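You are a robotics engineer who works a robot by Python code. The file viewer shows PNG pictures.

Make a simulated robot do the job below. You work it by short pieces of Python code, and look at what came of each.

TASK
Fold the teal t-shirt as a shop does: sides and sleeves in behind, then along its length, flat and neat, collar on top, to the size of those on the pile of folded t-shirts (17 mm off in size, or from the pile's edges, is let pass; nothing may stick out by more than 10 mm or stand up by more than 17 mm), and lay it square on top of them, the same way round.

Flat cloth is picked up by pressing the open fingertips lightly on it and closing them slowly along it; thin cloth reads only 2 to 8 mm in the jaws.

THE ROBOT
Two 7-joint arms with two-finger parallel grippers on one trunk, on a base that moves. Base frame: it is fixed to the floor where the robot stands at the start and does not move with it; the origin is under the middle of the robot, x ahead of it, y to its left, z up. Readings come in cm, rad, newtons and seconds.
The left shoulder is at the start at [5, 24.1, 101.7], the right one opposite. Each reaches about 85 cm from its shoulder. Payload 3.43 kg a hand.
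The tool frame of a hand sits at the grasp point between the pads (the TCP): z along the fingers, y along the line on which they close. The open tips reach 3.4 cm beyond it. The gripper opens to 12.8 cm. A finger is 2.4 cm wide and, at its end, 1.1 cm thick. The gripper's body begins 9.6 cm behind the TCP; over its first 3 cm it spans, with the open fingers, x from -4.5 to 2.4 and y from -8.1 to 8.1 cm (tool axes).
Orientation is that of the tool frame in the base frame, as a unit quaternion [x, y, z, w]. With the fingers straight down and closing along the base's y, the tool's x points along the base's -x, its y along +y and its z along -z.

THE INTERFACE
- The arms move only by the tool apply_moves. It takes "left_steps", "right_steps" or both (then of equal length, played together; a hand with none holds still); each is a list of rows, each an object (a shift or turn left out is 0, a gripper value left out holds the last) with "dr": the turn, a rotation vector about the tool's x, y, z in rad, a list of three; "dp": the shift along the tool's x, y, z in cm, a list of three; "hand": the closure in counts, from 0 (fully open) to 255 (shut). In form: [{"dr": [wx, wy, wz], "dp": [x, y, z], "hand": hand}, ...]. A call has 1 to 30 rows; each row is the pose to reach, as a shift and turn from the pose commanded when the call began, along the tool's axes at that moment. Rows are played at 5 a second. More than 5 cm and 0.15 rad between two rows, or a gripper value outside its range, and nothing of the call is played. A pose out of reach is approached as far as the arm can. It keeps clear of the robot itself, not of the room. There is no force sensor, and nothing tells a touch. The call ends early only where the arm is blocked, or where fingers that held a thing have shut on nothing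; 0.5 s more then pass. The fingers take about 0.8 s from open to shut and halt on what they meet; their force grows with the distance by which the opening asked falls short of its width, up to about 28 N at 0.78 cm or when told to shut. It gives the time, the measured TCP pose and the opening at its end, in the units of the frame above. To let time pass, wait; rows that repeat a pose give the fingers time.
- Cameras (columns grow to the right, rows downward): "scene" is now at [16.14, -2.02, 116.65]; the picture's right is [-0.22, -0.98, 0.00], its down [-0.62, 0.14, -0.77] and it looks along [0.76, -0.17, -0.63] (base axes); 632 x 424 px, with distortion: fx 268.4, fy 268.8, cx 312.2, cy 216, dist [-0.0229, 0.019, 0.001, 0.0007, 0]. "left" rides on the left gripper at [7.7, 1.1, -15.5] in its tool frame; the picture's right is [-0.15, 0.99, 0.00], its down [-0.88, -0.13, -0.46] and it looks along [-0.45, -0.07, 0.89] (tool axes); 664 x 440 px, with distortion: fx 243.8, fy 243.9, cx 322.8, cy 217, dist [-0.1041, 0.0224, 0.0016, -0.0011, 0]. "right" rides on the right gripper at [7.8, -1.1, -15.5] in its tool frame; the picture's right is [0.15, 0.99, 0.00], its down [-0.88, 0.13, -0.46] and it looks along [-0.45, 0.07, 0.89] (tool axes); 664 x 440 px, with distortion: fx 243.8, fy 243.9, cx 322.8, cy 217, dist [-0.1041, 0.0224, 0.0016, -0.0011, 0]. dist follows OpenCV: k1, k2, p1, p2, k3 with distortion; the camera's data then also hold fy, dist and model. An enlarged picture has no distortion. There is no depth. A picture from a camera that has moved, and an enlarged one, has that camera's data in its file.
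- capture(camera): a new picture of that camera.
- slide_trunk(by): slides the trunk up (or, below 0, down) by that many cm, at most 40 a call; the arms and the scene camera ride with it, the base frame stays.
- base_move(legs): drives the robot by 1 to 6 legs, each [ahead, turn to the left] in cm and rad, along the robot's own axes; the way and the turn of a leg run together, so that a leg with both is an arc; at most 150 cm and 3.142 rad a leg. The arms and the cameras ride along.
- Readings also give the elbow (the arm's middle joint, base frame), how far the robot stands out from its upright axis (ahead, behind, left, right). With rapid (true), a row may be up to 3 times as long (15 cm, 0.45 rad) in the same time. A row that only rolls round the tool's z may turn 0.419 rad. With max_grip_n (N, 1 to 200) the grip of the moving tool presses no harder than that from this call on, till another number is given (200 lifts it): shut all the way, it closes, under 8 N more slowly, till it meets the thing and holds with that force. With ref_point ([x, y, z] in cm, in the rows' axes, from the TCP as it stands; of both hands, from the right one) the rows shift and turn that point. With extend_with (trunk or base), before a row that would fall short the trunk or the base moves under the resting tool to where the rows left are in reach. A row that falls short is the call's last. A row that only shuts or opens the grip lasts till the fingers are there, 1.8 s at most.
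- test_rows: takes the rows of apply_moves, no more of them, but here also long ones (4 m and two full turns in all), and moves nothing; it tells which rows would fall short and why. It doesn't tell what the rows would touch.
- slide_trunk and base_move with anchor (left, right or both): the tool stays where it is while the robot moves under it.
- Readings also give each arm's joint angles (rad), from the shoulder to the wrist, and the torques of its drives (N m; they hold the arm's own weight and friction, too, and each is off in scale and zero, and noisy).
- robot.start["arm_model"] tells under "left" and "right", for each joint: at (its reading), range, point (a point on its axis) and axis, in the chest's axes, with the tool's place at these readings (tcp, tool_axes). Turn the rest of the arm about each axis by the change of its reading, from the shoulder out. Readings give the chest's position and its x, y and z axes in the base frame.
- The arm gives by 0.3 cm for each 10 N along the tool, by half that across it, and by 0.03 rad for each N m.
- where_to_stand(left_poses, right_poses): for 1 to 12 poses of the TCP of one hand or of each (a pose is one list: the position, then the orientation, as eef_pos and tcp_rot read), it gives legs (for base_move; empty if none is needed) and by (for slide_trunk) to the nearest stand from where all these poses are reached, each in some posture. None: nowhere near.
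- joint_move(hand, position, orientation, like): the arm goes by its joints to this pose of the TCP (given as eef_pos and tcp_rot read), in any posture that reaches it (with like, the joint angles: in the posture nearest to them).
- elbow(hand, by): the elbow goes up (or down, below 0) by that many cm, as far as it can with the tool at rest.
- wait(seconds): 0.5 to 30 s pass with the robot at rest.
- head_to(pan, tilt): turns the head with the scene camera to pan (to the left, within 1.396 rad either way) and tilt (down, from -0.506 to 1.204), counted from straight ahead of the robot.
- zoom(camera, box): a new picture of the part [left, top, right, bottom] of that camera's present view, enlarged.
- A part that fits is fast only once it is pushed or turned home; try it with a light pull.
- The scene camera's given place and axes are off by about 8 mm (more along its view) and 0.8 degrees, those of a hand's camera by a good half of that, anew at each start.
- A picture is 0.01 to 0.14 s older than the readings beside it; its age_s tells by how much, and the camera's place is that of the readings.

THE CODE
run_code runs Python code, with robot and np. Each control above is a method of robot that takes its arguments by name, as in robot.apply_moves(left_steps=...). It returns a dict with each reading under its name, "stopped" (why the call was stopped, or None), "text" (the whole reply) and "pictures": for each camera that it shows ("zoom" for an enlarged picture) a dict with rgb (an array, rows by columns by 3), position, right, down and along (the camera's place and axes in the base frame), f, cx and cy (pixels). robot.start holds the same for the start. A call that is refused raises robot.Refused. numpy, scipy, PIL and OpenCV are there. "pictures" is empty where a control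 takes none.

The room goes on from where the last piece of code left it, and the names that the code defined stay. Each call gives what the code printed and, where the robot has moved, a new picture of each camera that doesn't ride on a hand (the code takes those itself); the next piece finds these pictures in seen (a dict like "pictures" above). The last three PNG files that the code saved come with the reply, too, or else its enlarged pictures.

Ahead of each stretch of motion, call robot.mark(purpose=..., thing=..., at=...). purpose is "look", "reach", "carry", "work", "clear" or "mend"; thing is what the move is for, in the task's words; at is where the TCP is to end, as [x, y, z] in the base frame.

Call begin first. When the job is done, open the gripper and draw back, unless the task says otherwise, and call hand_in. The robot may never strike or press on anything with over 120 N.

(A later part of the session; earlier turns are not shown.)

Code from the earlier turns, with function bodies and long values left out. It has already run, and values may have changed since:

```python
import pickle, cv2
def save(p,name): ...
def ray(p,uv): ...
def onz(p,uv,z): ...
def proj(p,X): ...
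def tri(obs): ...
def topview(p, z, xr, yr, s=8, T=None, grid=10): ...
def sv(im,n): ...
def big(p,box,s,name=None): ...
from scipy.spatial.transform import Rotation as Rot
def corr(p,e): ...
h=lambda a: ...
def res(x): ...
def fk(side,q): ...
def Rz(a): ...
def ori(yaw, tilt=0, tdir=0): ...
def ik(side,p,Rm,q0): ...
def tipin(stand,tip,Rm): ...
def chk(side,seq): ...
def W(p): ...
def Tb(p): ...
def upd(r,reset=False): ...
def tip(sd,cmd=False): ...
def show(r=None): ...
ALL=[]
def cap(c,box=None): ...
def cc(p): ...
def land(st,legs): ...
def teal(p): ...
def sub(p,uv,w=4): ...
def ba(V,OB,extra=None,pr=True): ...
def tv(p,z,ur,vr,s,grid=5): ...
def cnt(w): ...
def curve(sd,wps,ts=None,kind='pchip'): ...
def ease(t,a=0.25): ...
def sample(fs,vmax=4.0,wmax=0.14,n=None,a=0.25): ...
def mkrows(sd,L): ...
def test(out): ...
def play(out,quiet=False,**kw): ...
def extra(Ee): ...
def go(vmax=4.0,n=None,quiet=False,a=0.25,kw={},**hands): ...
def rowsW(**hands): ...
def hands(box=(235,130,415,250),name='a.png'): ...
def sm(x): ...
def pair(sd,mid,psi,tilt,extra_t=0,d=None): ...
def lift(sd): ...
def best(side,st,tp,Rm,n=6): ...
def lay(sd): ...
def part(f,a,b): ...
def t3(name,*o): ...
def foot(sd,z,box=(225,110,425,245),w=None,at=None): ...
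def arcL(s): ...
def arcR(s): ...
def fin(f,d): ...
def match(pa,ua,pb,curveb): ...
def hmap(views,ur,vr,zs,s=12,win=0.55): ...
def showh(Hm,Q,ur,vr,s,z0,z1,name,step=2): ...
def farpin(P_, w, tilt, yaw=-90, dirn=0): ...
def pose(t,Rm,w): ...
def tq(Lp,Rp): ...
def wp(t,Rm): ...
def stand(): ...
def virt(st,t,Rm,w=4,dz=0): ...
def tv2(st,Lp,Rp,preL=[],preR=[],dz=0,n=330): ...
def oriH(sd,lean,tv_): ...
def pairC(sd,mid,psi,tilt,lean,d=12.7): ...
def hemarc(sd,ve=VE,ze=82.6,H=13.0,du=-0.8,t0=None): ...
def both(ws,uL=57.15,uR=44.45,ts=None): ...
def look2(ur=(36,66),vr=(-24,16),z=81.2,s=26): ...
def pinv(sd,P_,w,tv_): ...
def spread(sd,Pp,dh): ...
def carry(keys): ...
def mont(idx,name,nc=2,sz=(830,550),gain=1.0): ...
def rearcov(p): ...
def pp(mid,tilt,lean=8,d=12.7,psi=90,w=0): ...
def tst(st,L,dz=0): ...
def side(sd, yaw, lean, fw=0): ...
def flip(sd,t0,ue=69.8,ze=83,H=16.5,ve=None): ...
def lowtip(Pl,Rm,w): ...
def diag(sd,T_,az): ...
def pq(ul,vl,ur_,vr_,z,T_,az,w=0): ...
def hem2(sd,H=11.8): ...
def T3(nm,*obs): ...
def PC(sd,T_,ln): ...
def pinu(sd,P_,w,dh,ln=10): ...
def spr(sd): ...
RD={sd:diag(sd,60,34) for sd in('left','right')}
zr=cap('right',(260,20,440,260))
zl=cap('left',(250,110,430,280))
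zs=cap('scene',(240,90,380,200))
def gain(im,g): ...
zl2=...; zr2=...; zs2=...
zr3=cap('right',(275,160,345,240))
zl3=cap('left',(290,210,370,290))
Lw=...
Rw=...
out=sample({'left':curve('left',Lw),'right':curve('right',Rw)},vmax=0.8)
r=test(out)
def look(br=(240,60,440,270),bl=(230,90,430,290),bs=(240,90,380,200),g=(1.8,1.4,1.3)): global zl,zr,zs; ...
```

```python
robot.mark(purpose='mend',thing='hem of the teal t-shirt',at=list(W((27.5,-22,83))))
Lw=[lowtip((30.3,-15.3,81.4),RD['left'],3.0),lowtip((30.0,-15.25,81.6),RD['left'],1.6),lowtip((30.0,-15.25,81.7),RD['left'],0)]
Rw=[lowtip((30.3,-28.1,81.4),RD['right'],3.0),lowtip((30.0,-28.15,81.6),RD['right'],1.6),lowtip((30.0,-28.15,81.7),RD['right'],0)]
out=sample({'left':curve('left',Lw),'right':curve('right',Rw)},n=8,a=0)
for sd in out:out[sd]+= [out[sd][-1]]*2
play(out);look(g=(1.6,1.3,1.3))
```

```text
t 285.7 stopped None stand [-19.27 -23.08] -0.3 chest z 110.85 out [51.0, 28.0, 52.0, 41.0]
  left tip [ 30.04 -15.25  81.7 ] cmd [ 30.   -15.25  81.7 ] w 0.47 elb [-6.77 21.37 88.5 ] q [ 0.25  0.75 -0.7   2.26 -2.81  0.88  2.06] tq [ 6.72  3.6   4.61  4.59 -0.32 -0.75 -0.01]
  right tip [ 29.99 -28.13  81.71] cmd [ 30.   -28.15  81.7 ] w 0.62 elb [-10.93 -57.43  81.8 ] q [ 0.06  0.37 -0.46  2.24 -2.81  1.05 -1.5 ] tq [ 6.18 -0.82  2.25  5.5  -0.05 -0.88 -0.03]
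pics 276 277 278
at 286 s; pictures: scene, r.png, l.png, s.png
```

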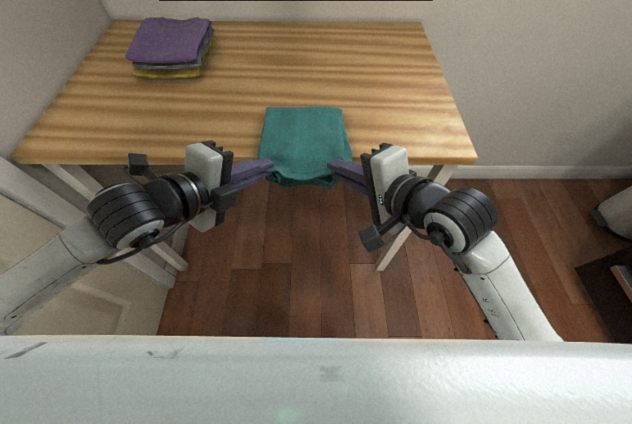

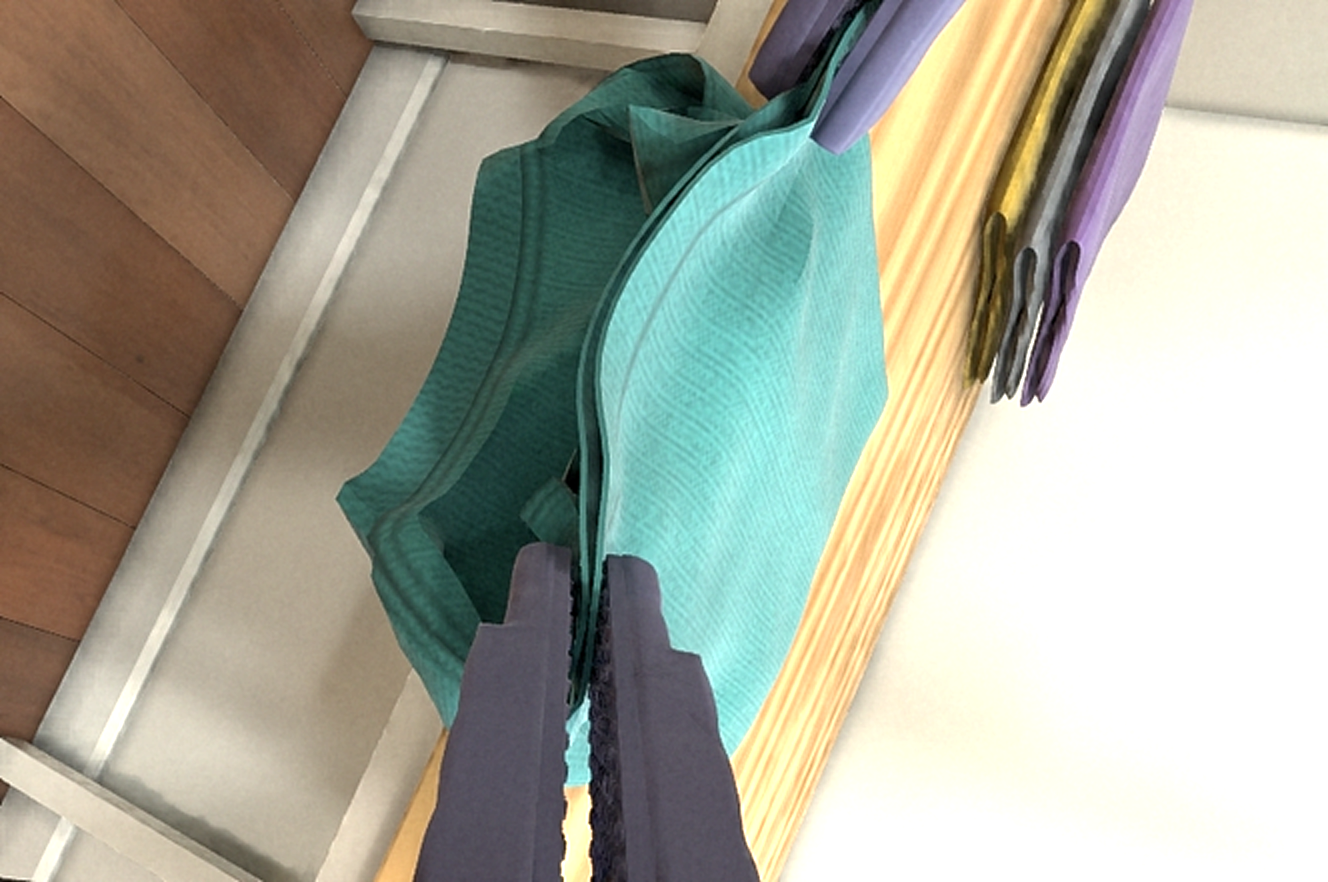

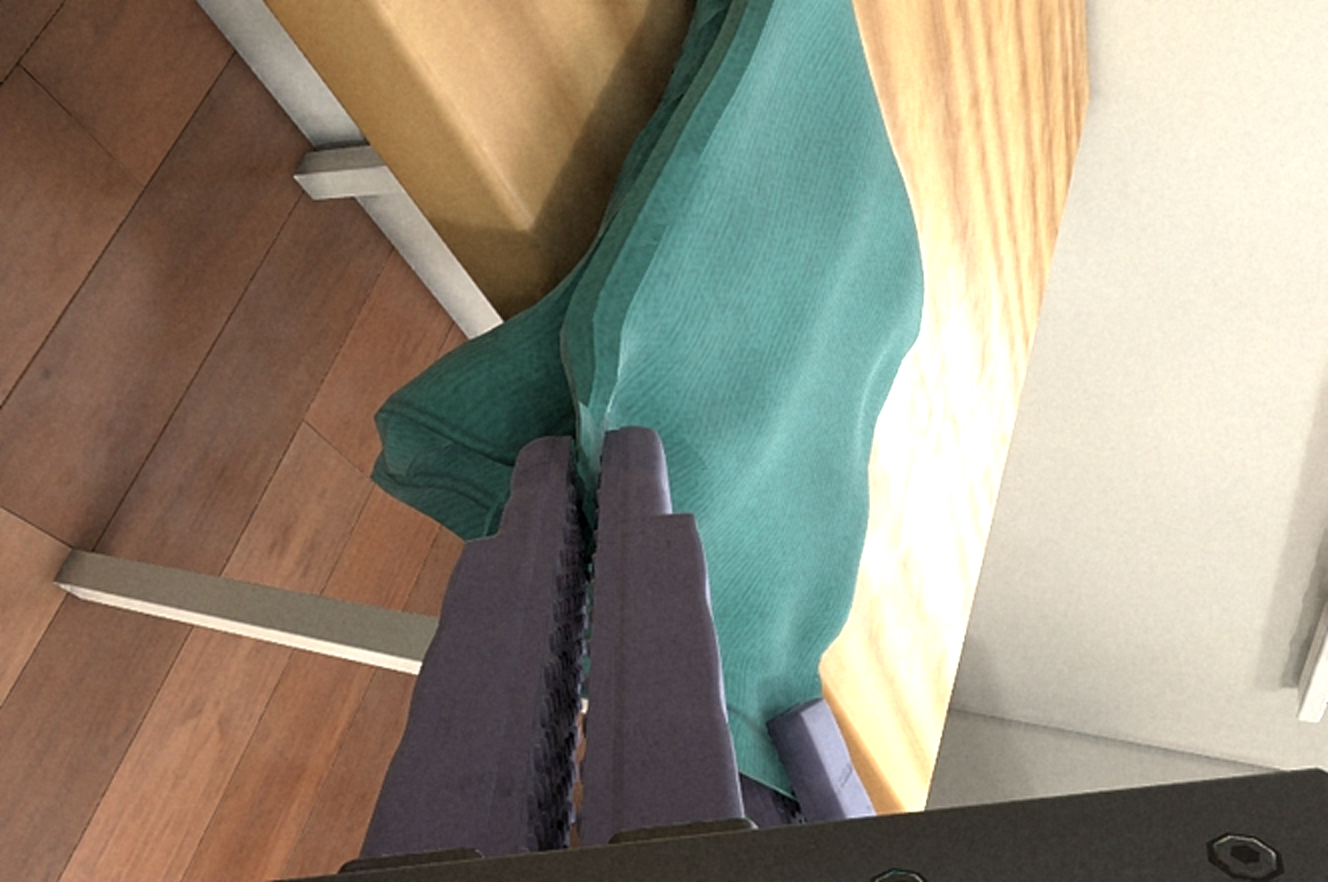

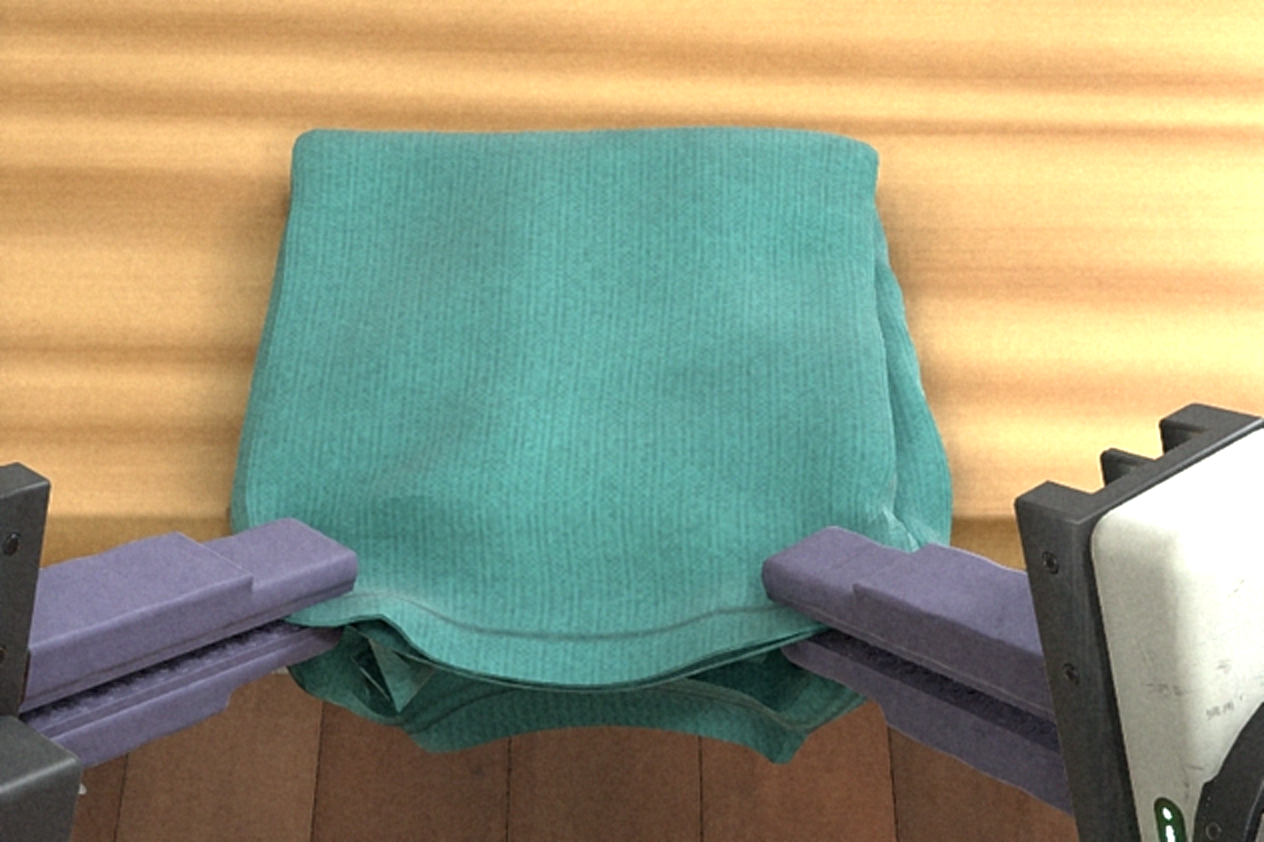

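```python
def RV(sd,b,Rb=None):return Rot.from_rotvec([0,np.radians(b),0]).as_matrix()@(RD[sd] if Rb is None else Rb)
print(RV('left',30)[:,2])
keys=[(32.0,86.4,3),(36.0,91.6,12),(41.6,94.9,23),(47.3,95.4,31)]
Lw=[((u+0.3*i/3,-15.1,z+0.4*i/3),RV('left',b),0) for i,(u,z,b) in enumerate(keys)]
Rw=[((u,-28.4,z),RV('right',b),0) for i,(u,z,b) in enumerate(keys)]
out=sample({'left':curve('left',Lw),'right':curve('right',Rw)},vmax=1.7)
r=test(out)
if 'every row' in r['text']:
    robot.mark(purpose='mend',thing='fold of the teal t-shirt',at=list(W((46,-22,98))))
    play(out);look(br=(160,20,560,330),bl=(130,20,530,330),bs=(230,30,390,200),g=(1.5,1.3,1.3))
```

```text
[ 0.37 -0.48 -0.79]
TEST 24 rows: every row is in reach
t 291.6 stopped None stand [-19.27 -23.08] -0.3 chest z 110.85 out [69.0, 28.0, 40.0, 34.0]
  left tip [ 47.58 -15.14  95.79] cmd [ 47.6 -15.1  95.8] w 0.47 elb [ 14.48   9.98 102.8 ] q [ 1.25  0.33 -0.67  1.2  -1.99  1.51  1.73] tq [16.18  0.46  4.79  3.33  0.21 -0.54 -0.04]
  right tip [ 47.32 -28.36  95.38] cmd [ 47.3 -28.4  95.4] w 0.43 elb [ 14.42 -50.49  99.8 ] q [ 1.15  0.13 -0.41  1.2  -2.29  1.64 -1.48] tq [15.25 -1.42  3.19  3.98  0.25 -0.51  0.04]
pics 279 280 281
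at 292 s; pictures: scene, r.png, l.png, s.png
```

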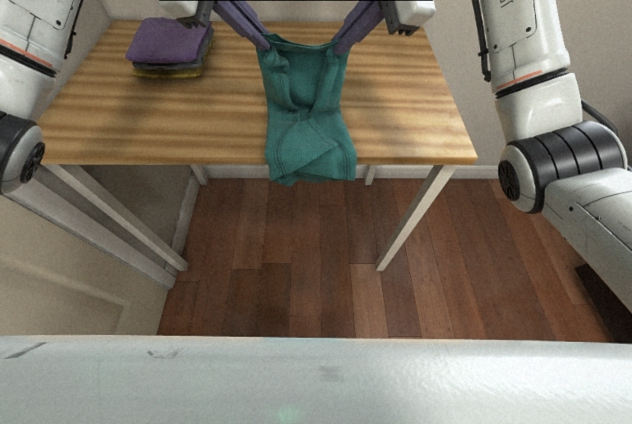

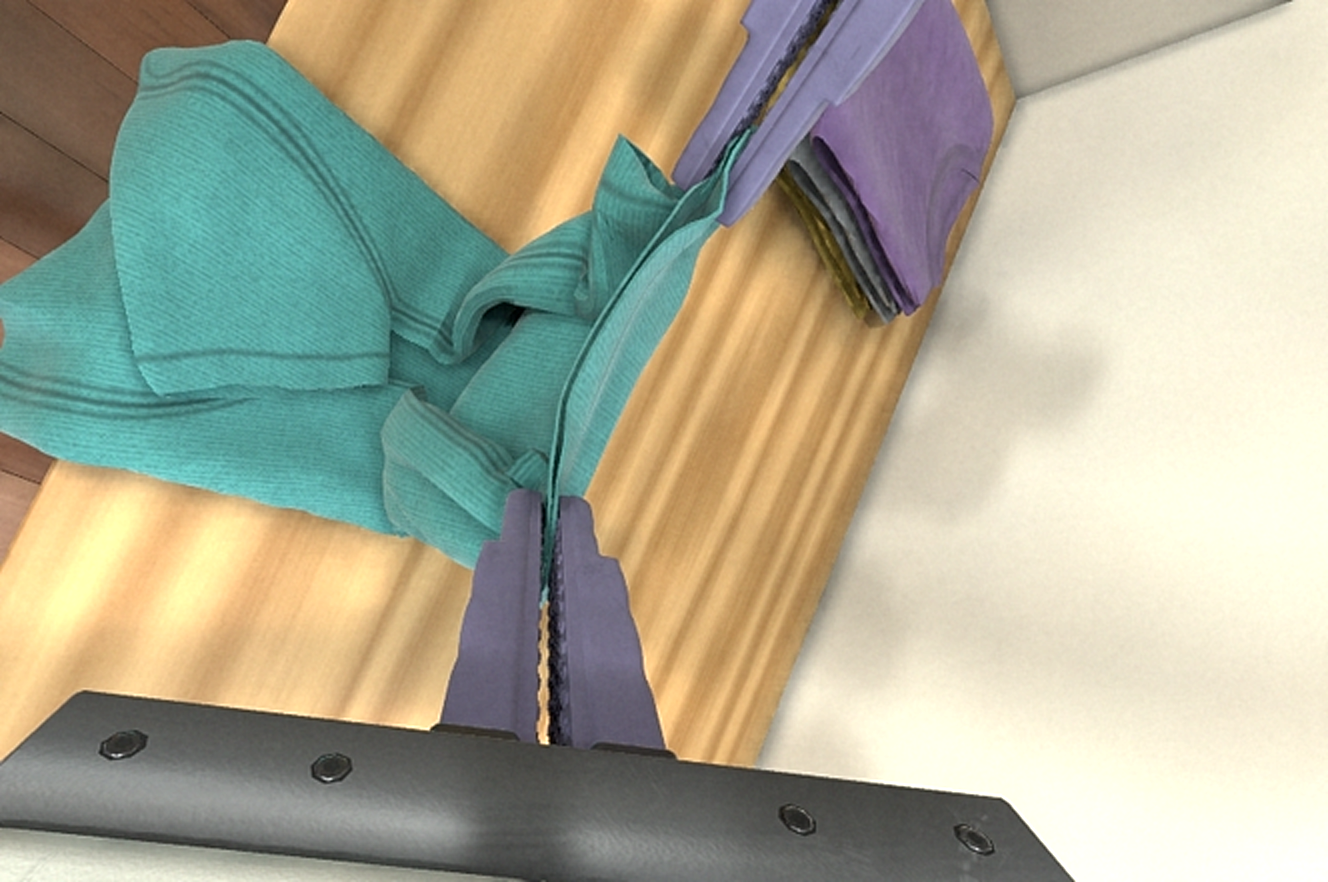

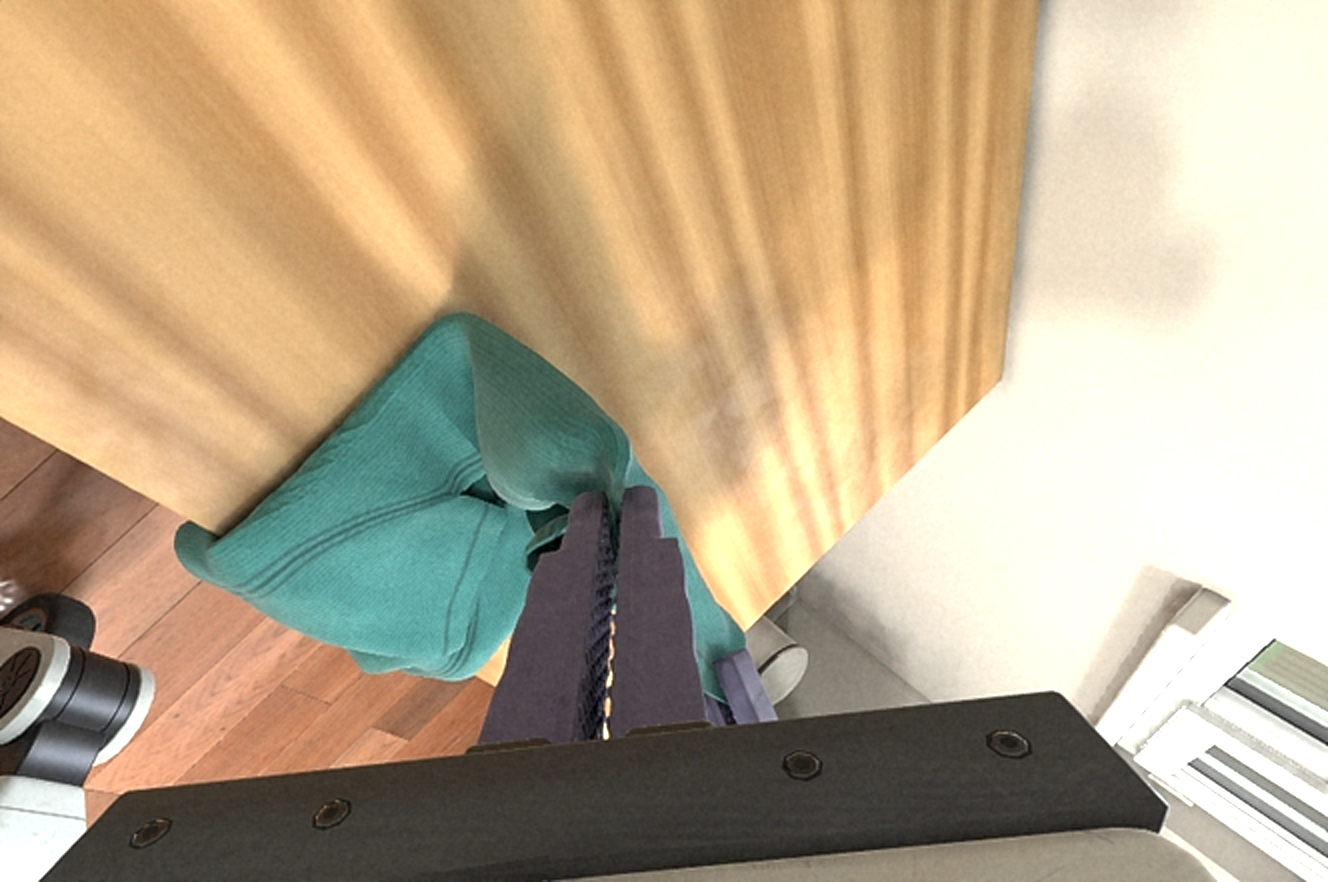

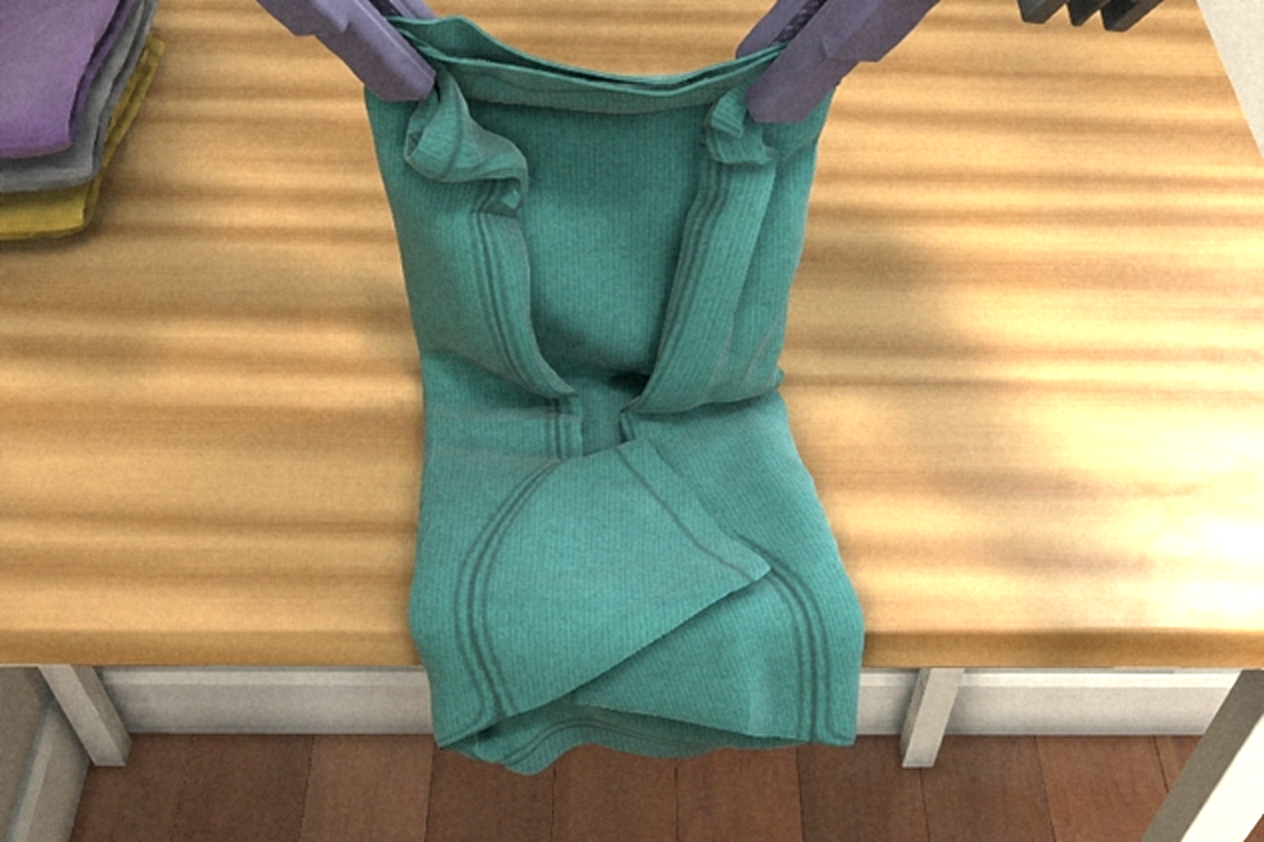

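```python
a=tv(zs,80.3,(24,54),(-38,-6),26,2);b=tv(ALL[278],80.6,(24,54),(-38,-6),26,2)
sv(gain(np.hstack([b,a]),1.3),'s.png')
zr_,zl_,zs_=zr,zl,zs
z4=cap('scene',(255,30,360,125));sv(gain(cv2.resize(z4['rgb'],None,fx=2,fy=2,interpolation=cv2.INTER_CUBIC),1.7),'l.png')
z5=cap('right',(270,60,420,215));sv(gain(cv2.resize(z5['rgb'],None,fx=2,fy=2,interpolation=cv2.INTER_CUBIC),1.5),'r.png')
for nm,uv in(('crestL',(458,314)),):
    print(nm,Tb(onz(cc(zl_),h(uv),80.8)))
```

```text
crestL [[ 49.42 -13.54  80.8 ]]
at 292 s; pictures: s.png, l.png, r.png
```

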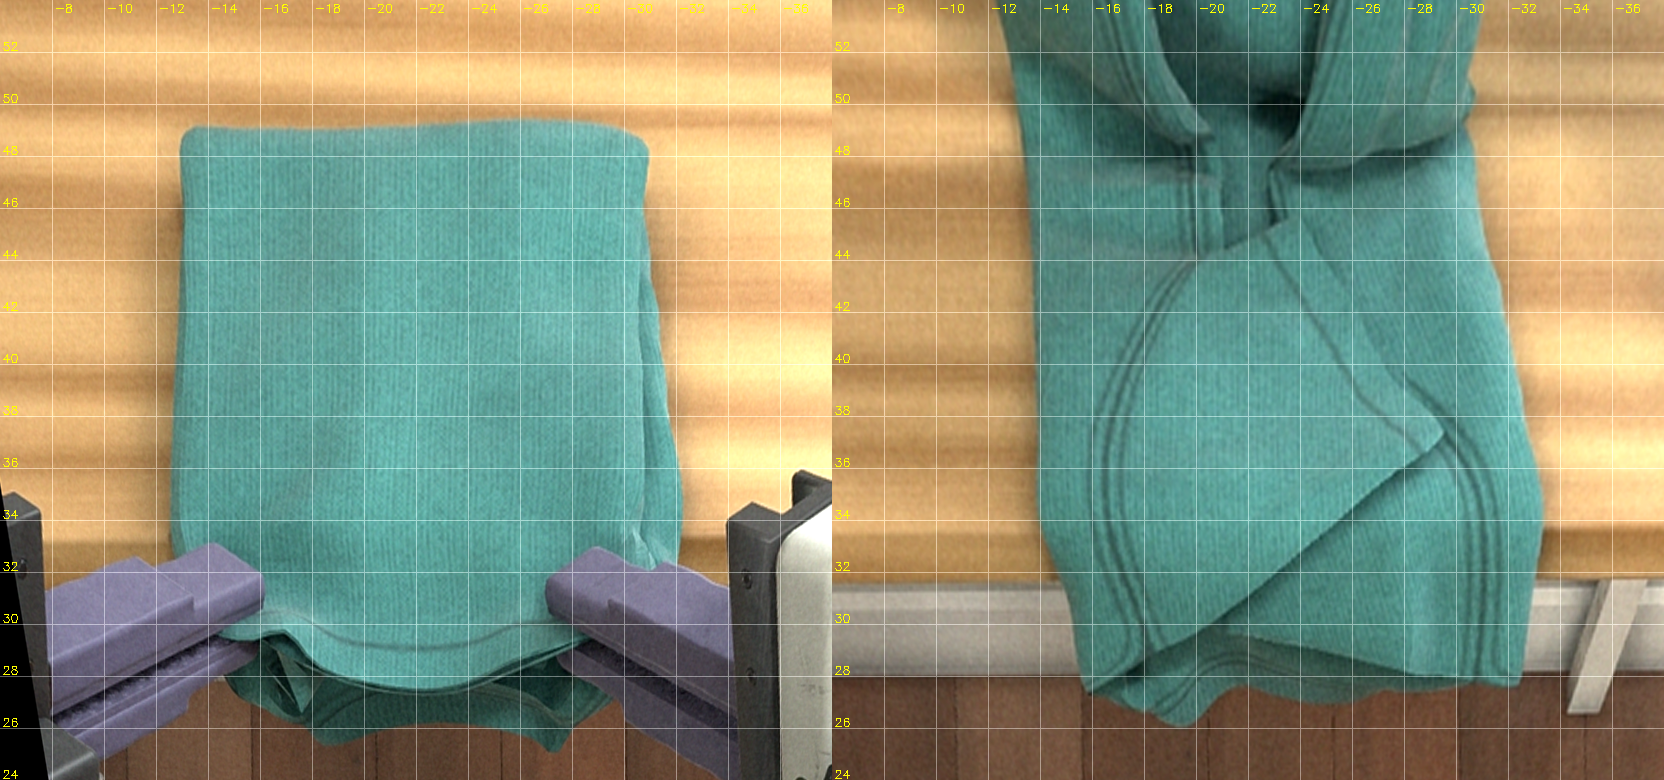

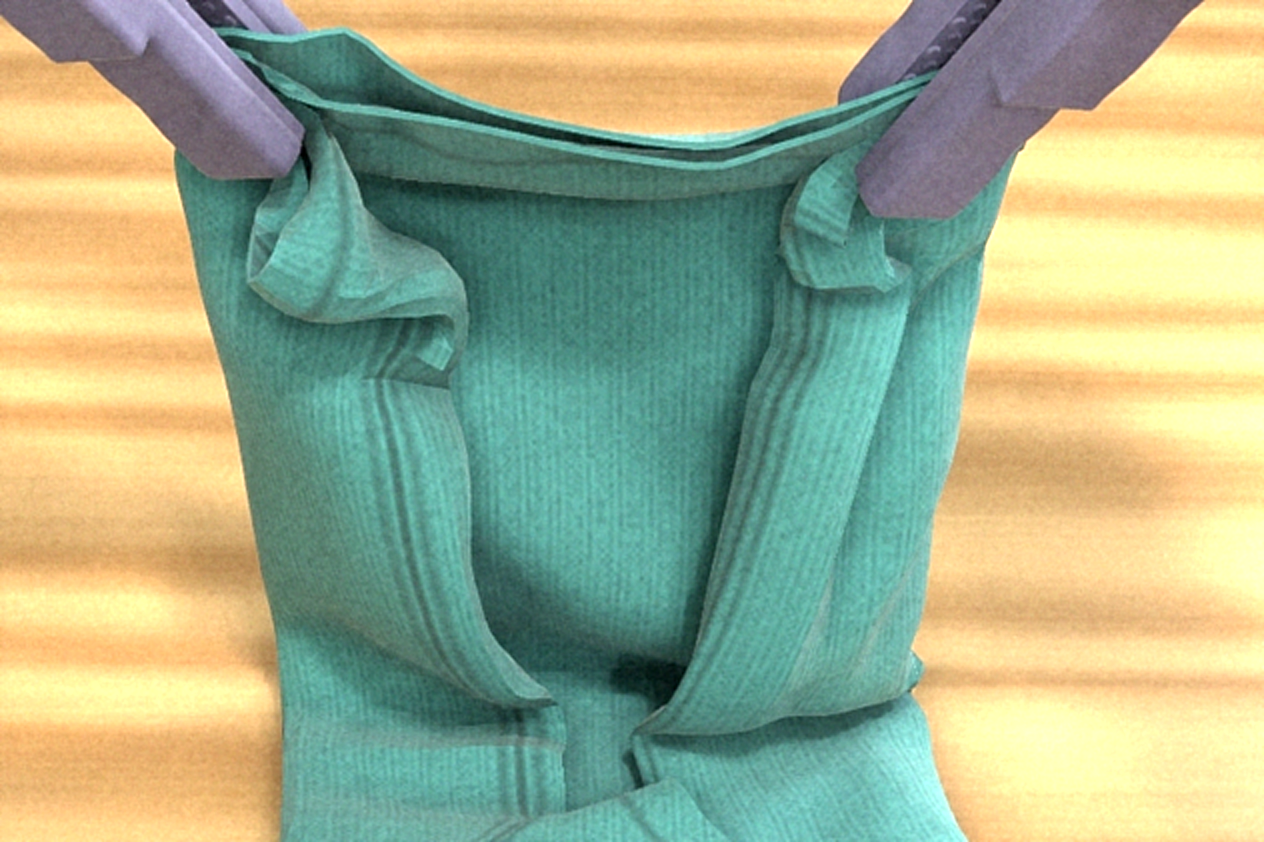

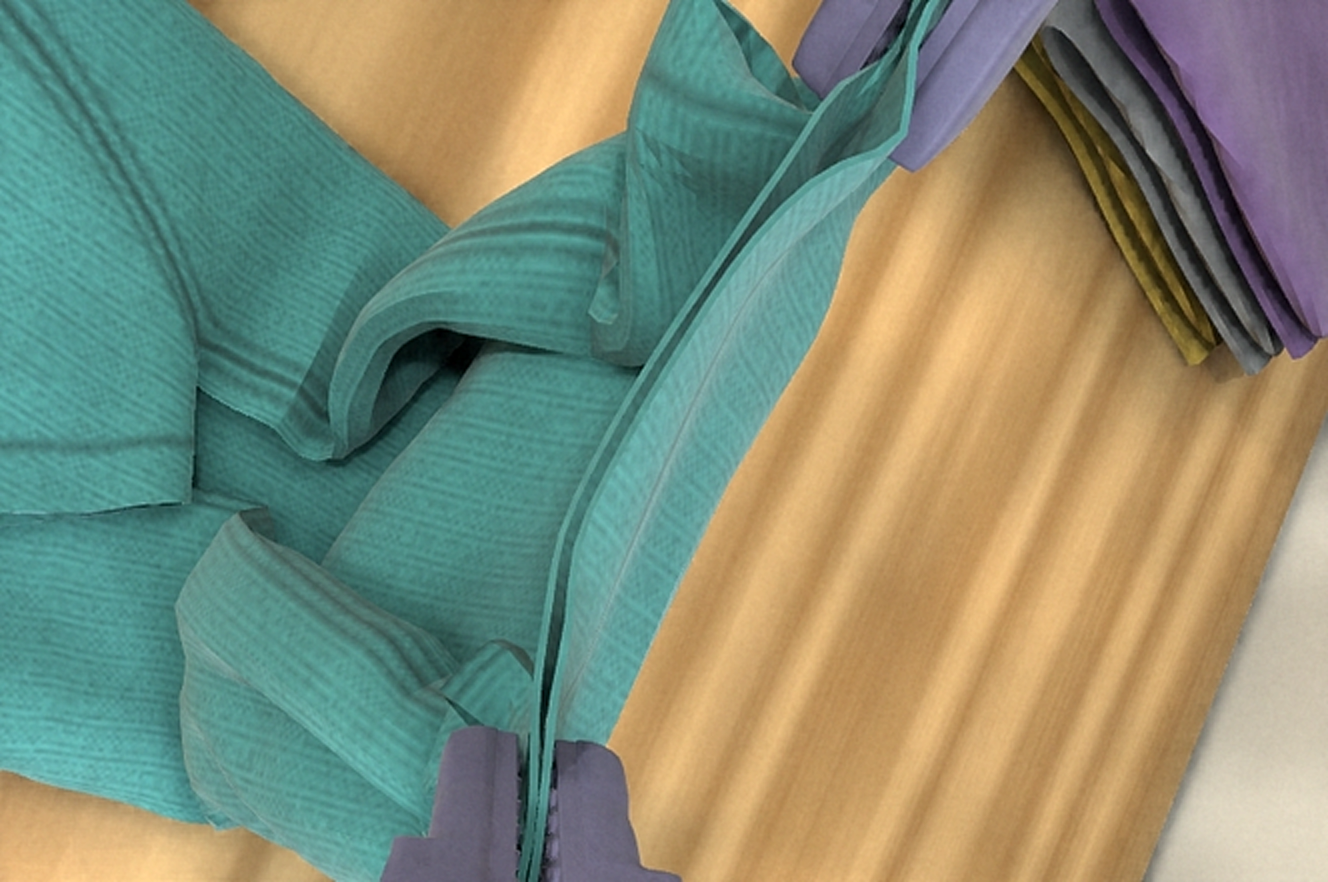

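```python
look(br=(60,30,300,260),bl=(100,170,300,290),bs=(255,140,370,200),g=(1.6,1.4,1.4))
```

```text
pics 284 285 286
at 292 s; pictures: r.png, l.png, s.png
```

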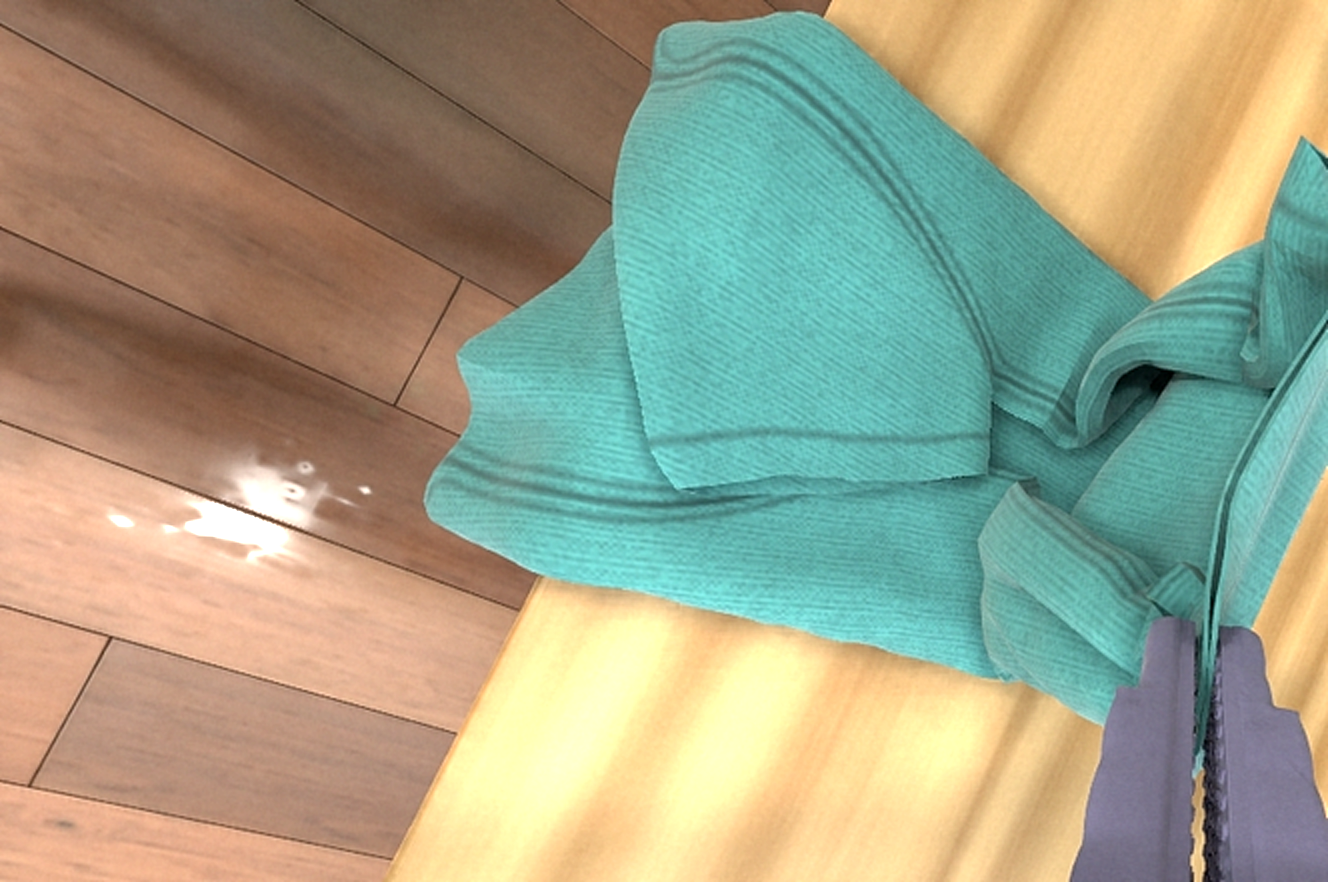

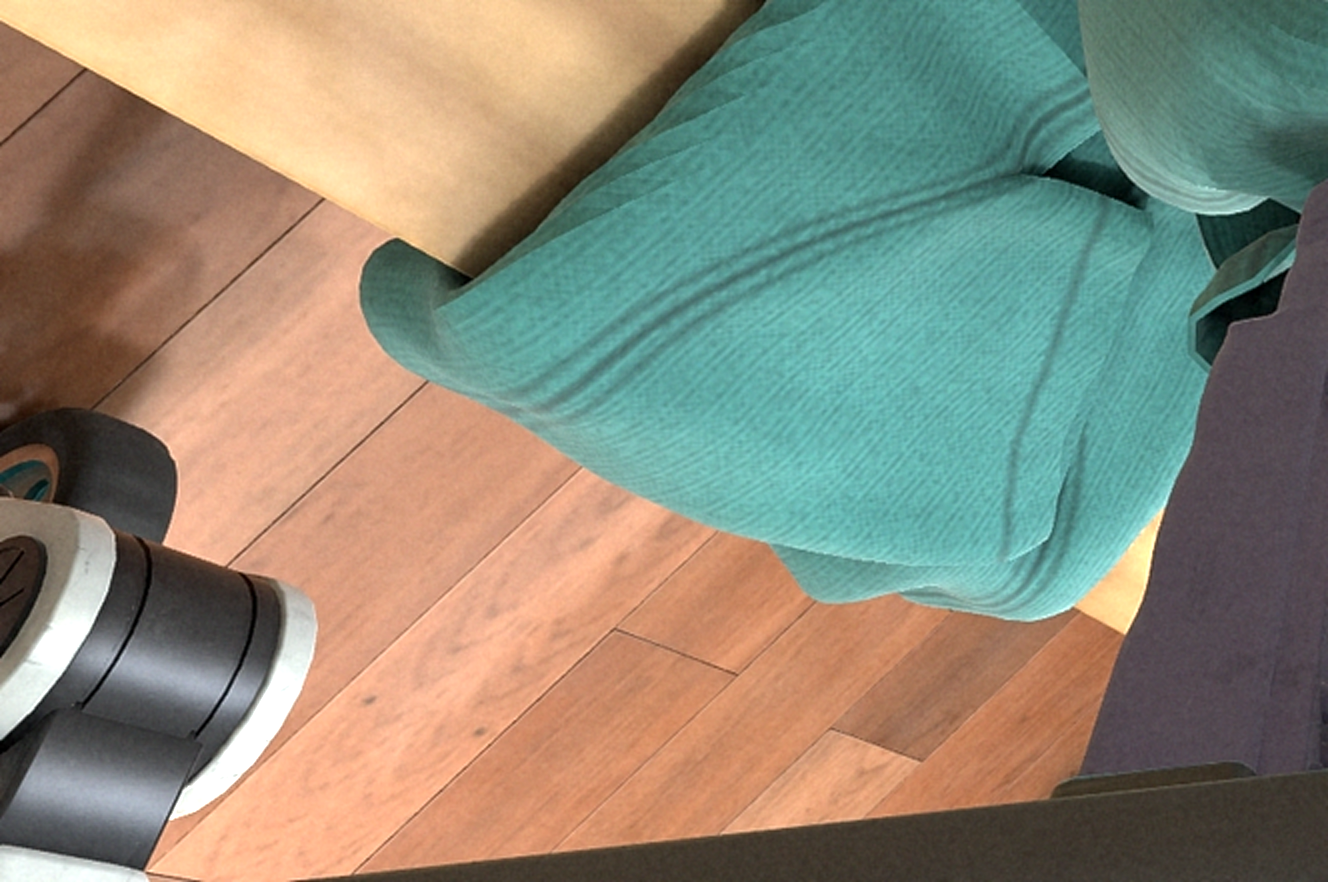

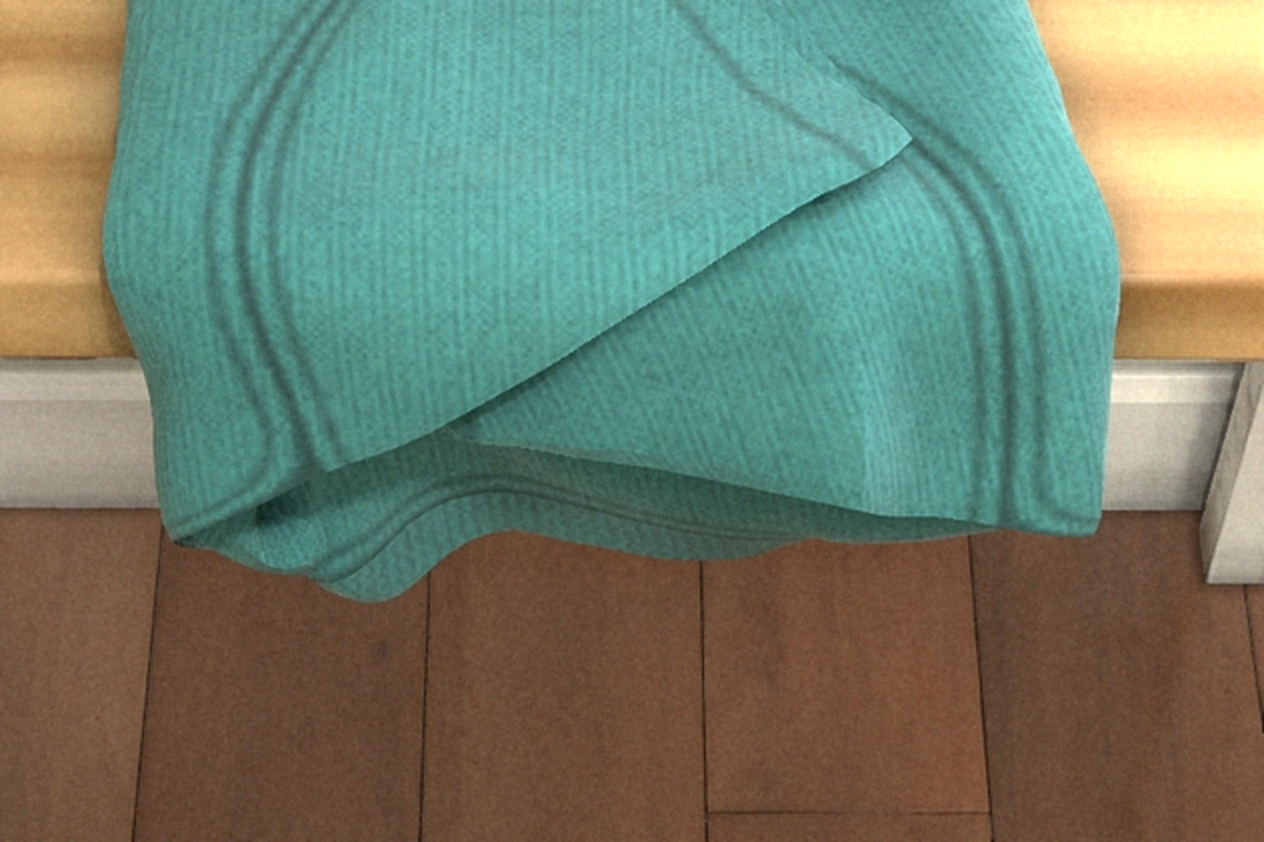

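```python
T3('shR',(zr,h((426,505))),(zs,h((1096,532))))
T3('shL',(zr,h((662,32))),(zs,h((176,541))))
T3('sleeve tip',(zr,h((680,488))),(zs,h((911,140))),(zl,h((1010,560))))
T3('R sleeve edge',(zr,h((459,355))),(zs,h((866,510))),(zl,h((822,600))))
T3('earL outer',(z5,h((690,-5))),(z4,h((252,285))))
T3('earL outer',(zr,h((1304,138))),(z4,h((252,285))))
T3('earL tip',(z5,h((592,320))),(z4,h((440,368))))
T3('flapL knee',(z5,h((335,455))),(z4,h((555,705))))
T3('flapR knee',(z5,h((243,512))),(z4,h((635,738))))
T3('crestR',(z5,h((222,827))),(z4,h((915,690))))
T3('armpitL',(zr,h((992,400))),(zs_,h((582,456))),(zl,h((1040,176))))
for nm,uv in(('L edge',(103,255)),('R edge',(1120,260))):print(nm,Tb(onz(cc(zs),h(uv),80.3)))
```

```text
shR [ 31.06 -33.05  75.97] [0.23, 0.23]
shL [ 30.68 -15.2   75.79] [0.18, 0.18]
sleeve tip [ 35.92 -29.12  81.63] [0.67, 0.2, 0.73]
R sleeve edge [ 30.22 -28.46  77.9 ] [0.26, 0.19, 0.16]
earL outer [ 44.95 -14.83  93.65] [0.0, 0.0]
earL outer [ 44.58 -14.86  93.91] [0.05, 0.05]
earL tip [ 47.68 -18.41  90.21] [0.01, 0.01]
flapL knee [ 47.51 -20.68  81.19] [0.08, 0.08]
flapR knee [ 46.11 -23.    81.17] [0.13, 0.13]
crestR [ 49.33 -30.36  80.32] [0.09, 0.09]
armpitL [ 43.63 -21.02  80.92] [0.24, 0.08, 0.29]
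L edge [[ 34.12 -13.93  80.3 ]]
R edge [[ 34.19 -33.35  80.3 ]]
at 292 s; pictures: none, as the robot has not moved
```

```python
keys=[(41.7,94.7,22,-0.6),(36.1,90.8,10,-1.4),(33.0,86.0,0,-2.0)]
Lw=[((u-0.25*(i+1)/3,-15.1+dv,z+0.2),RV('left',b),0) for i,(u,z,b,dv) in enumerate(keys)]
Rw=[((u+0.35*(i+1)/3,-28.4+dv-0.1,z),RV('right',b),0) for i,(u,z,b,dv) in enumerate(keys)]
out=sample({'left':curve('left',Lw),'right':curve('right',Rw)},vmax=1.7)
r=test(out)
if 'every row' in r['text']:
    robot.mark(purpose='work',thing='hem of the teal t-shirt',at=list(W((30,-24,88))))
    play(out);look(br=(180,60,460,290),bl=(170,80,450,300),bs=(240,80,390,200),g=(1.6,1.4,1.3))
```

```text
TEST 20 rows: every row is in reach
t 296.2 stopped None stand [-19.27 -23.08] -0.3 chest z 110.87 out [54.0, 28.0, 50.0, 43.0]
  left tip [ 32.76 -17.11  86.15] cmd [ 32.75 -17.1   86.2 ] w 0.47 elb [-1.69 19.79 89.4 ] q [ 0.47  0.69 -0.75  2.24 -2.73  1.02  2.09] tq [ 8.62  1.88  5.25  3.83 -0.39 -0.79 -0.06]
  right tip [ 33.36 -30.47  85.97] cmd [ 33.35 -30.5   86.  ] w 0.43 elb [ -5.98 -59.07  83.5 ] q [ 0.24  0.42 -0.4   2.22 -2.65  1.15 -1.47] tq [ 7.12  0.25  3.3   4.45 -0.08 -1.02 -0.07]
pics 287 288 289
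at 296 s; pictures: scene, r.png, l.png, s.png
```

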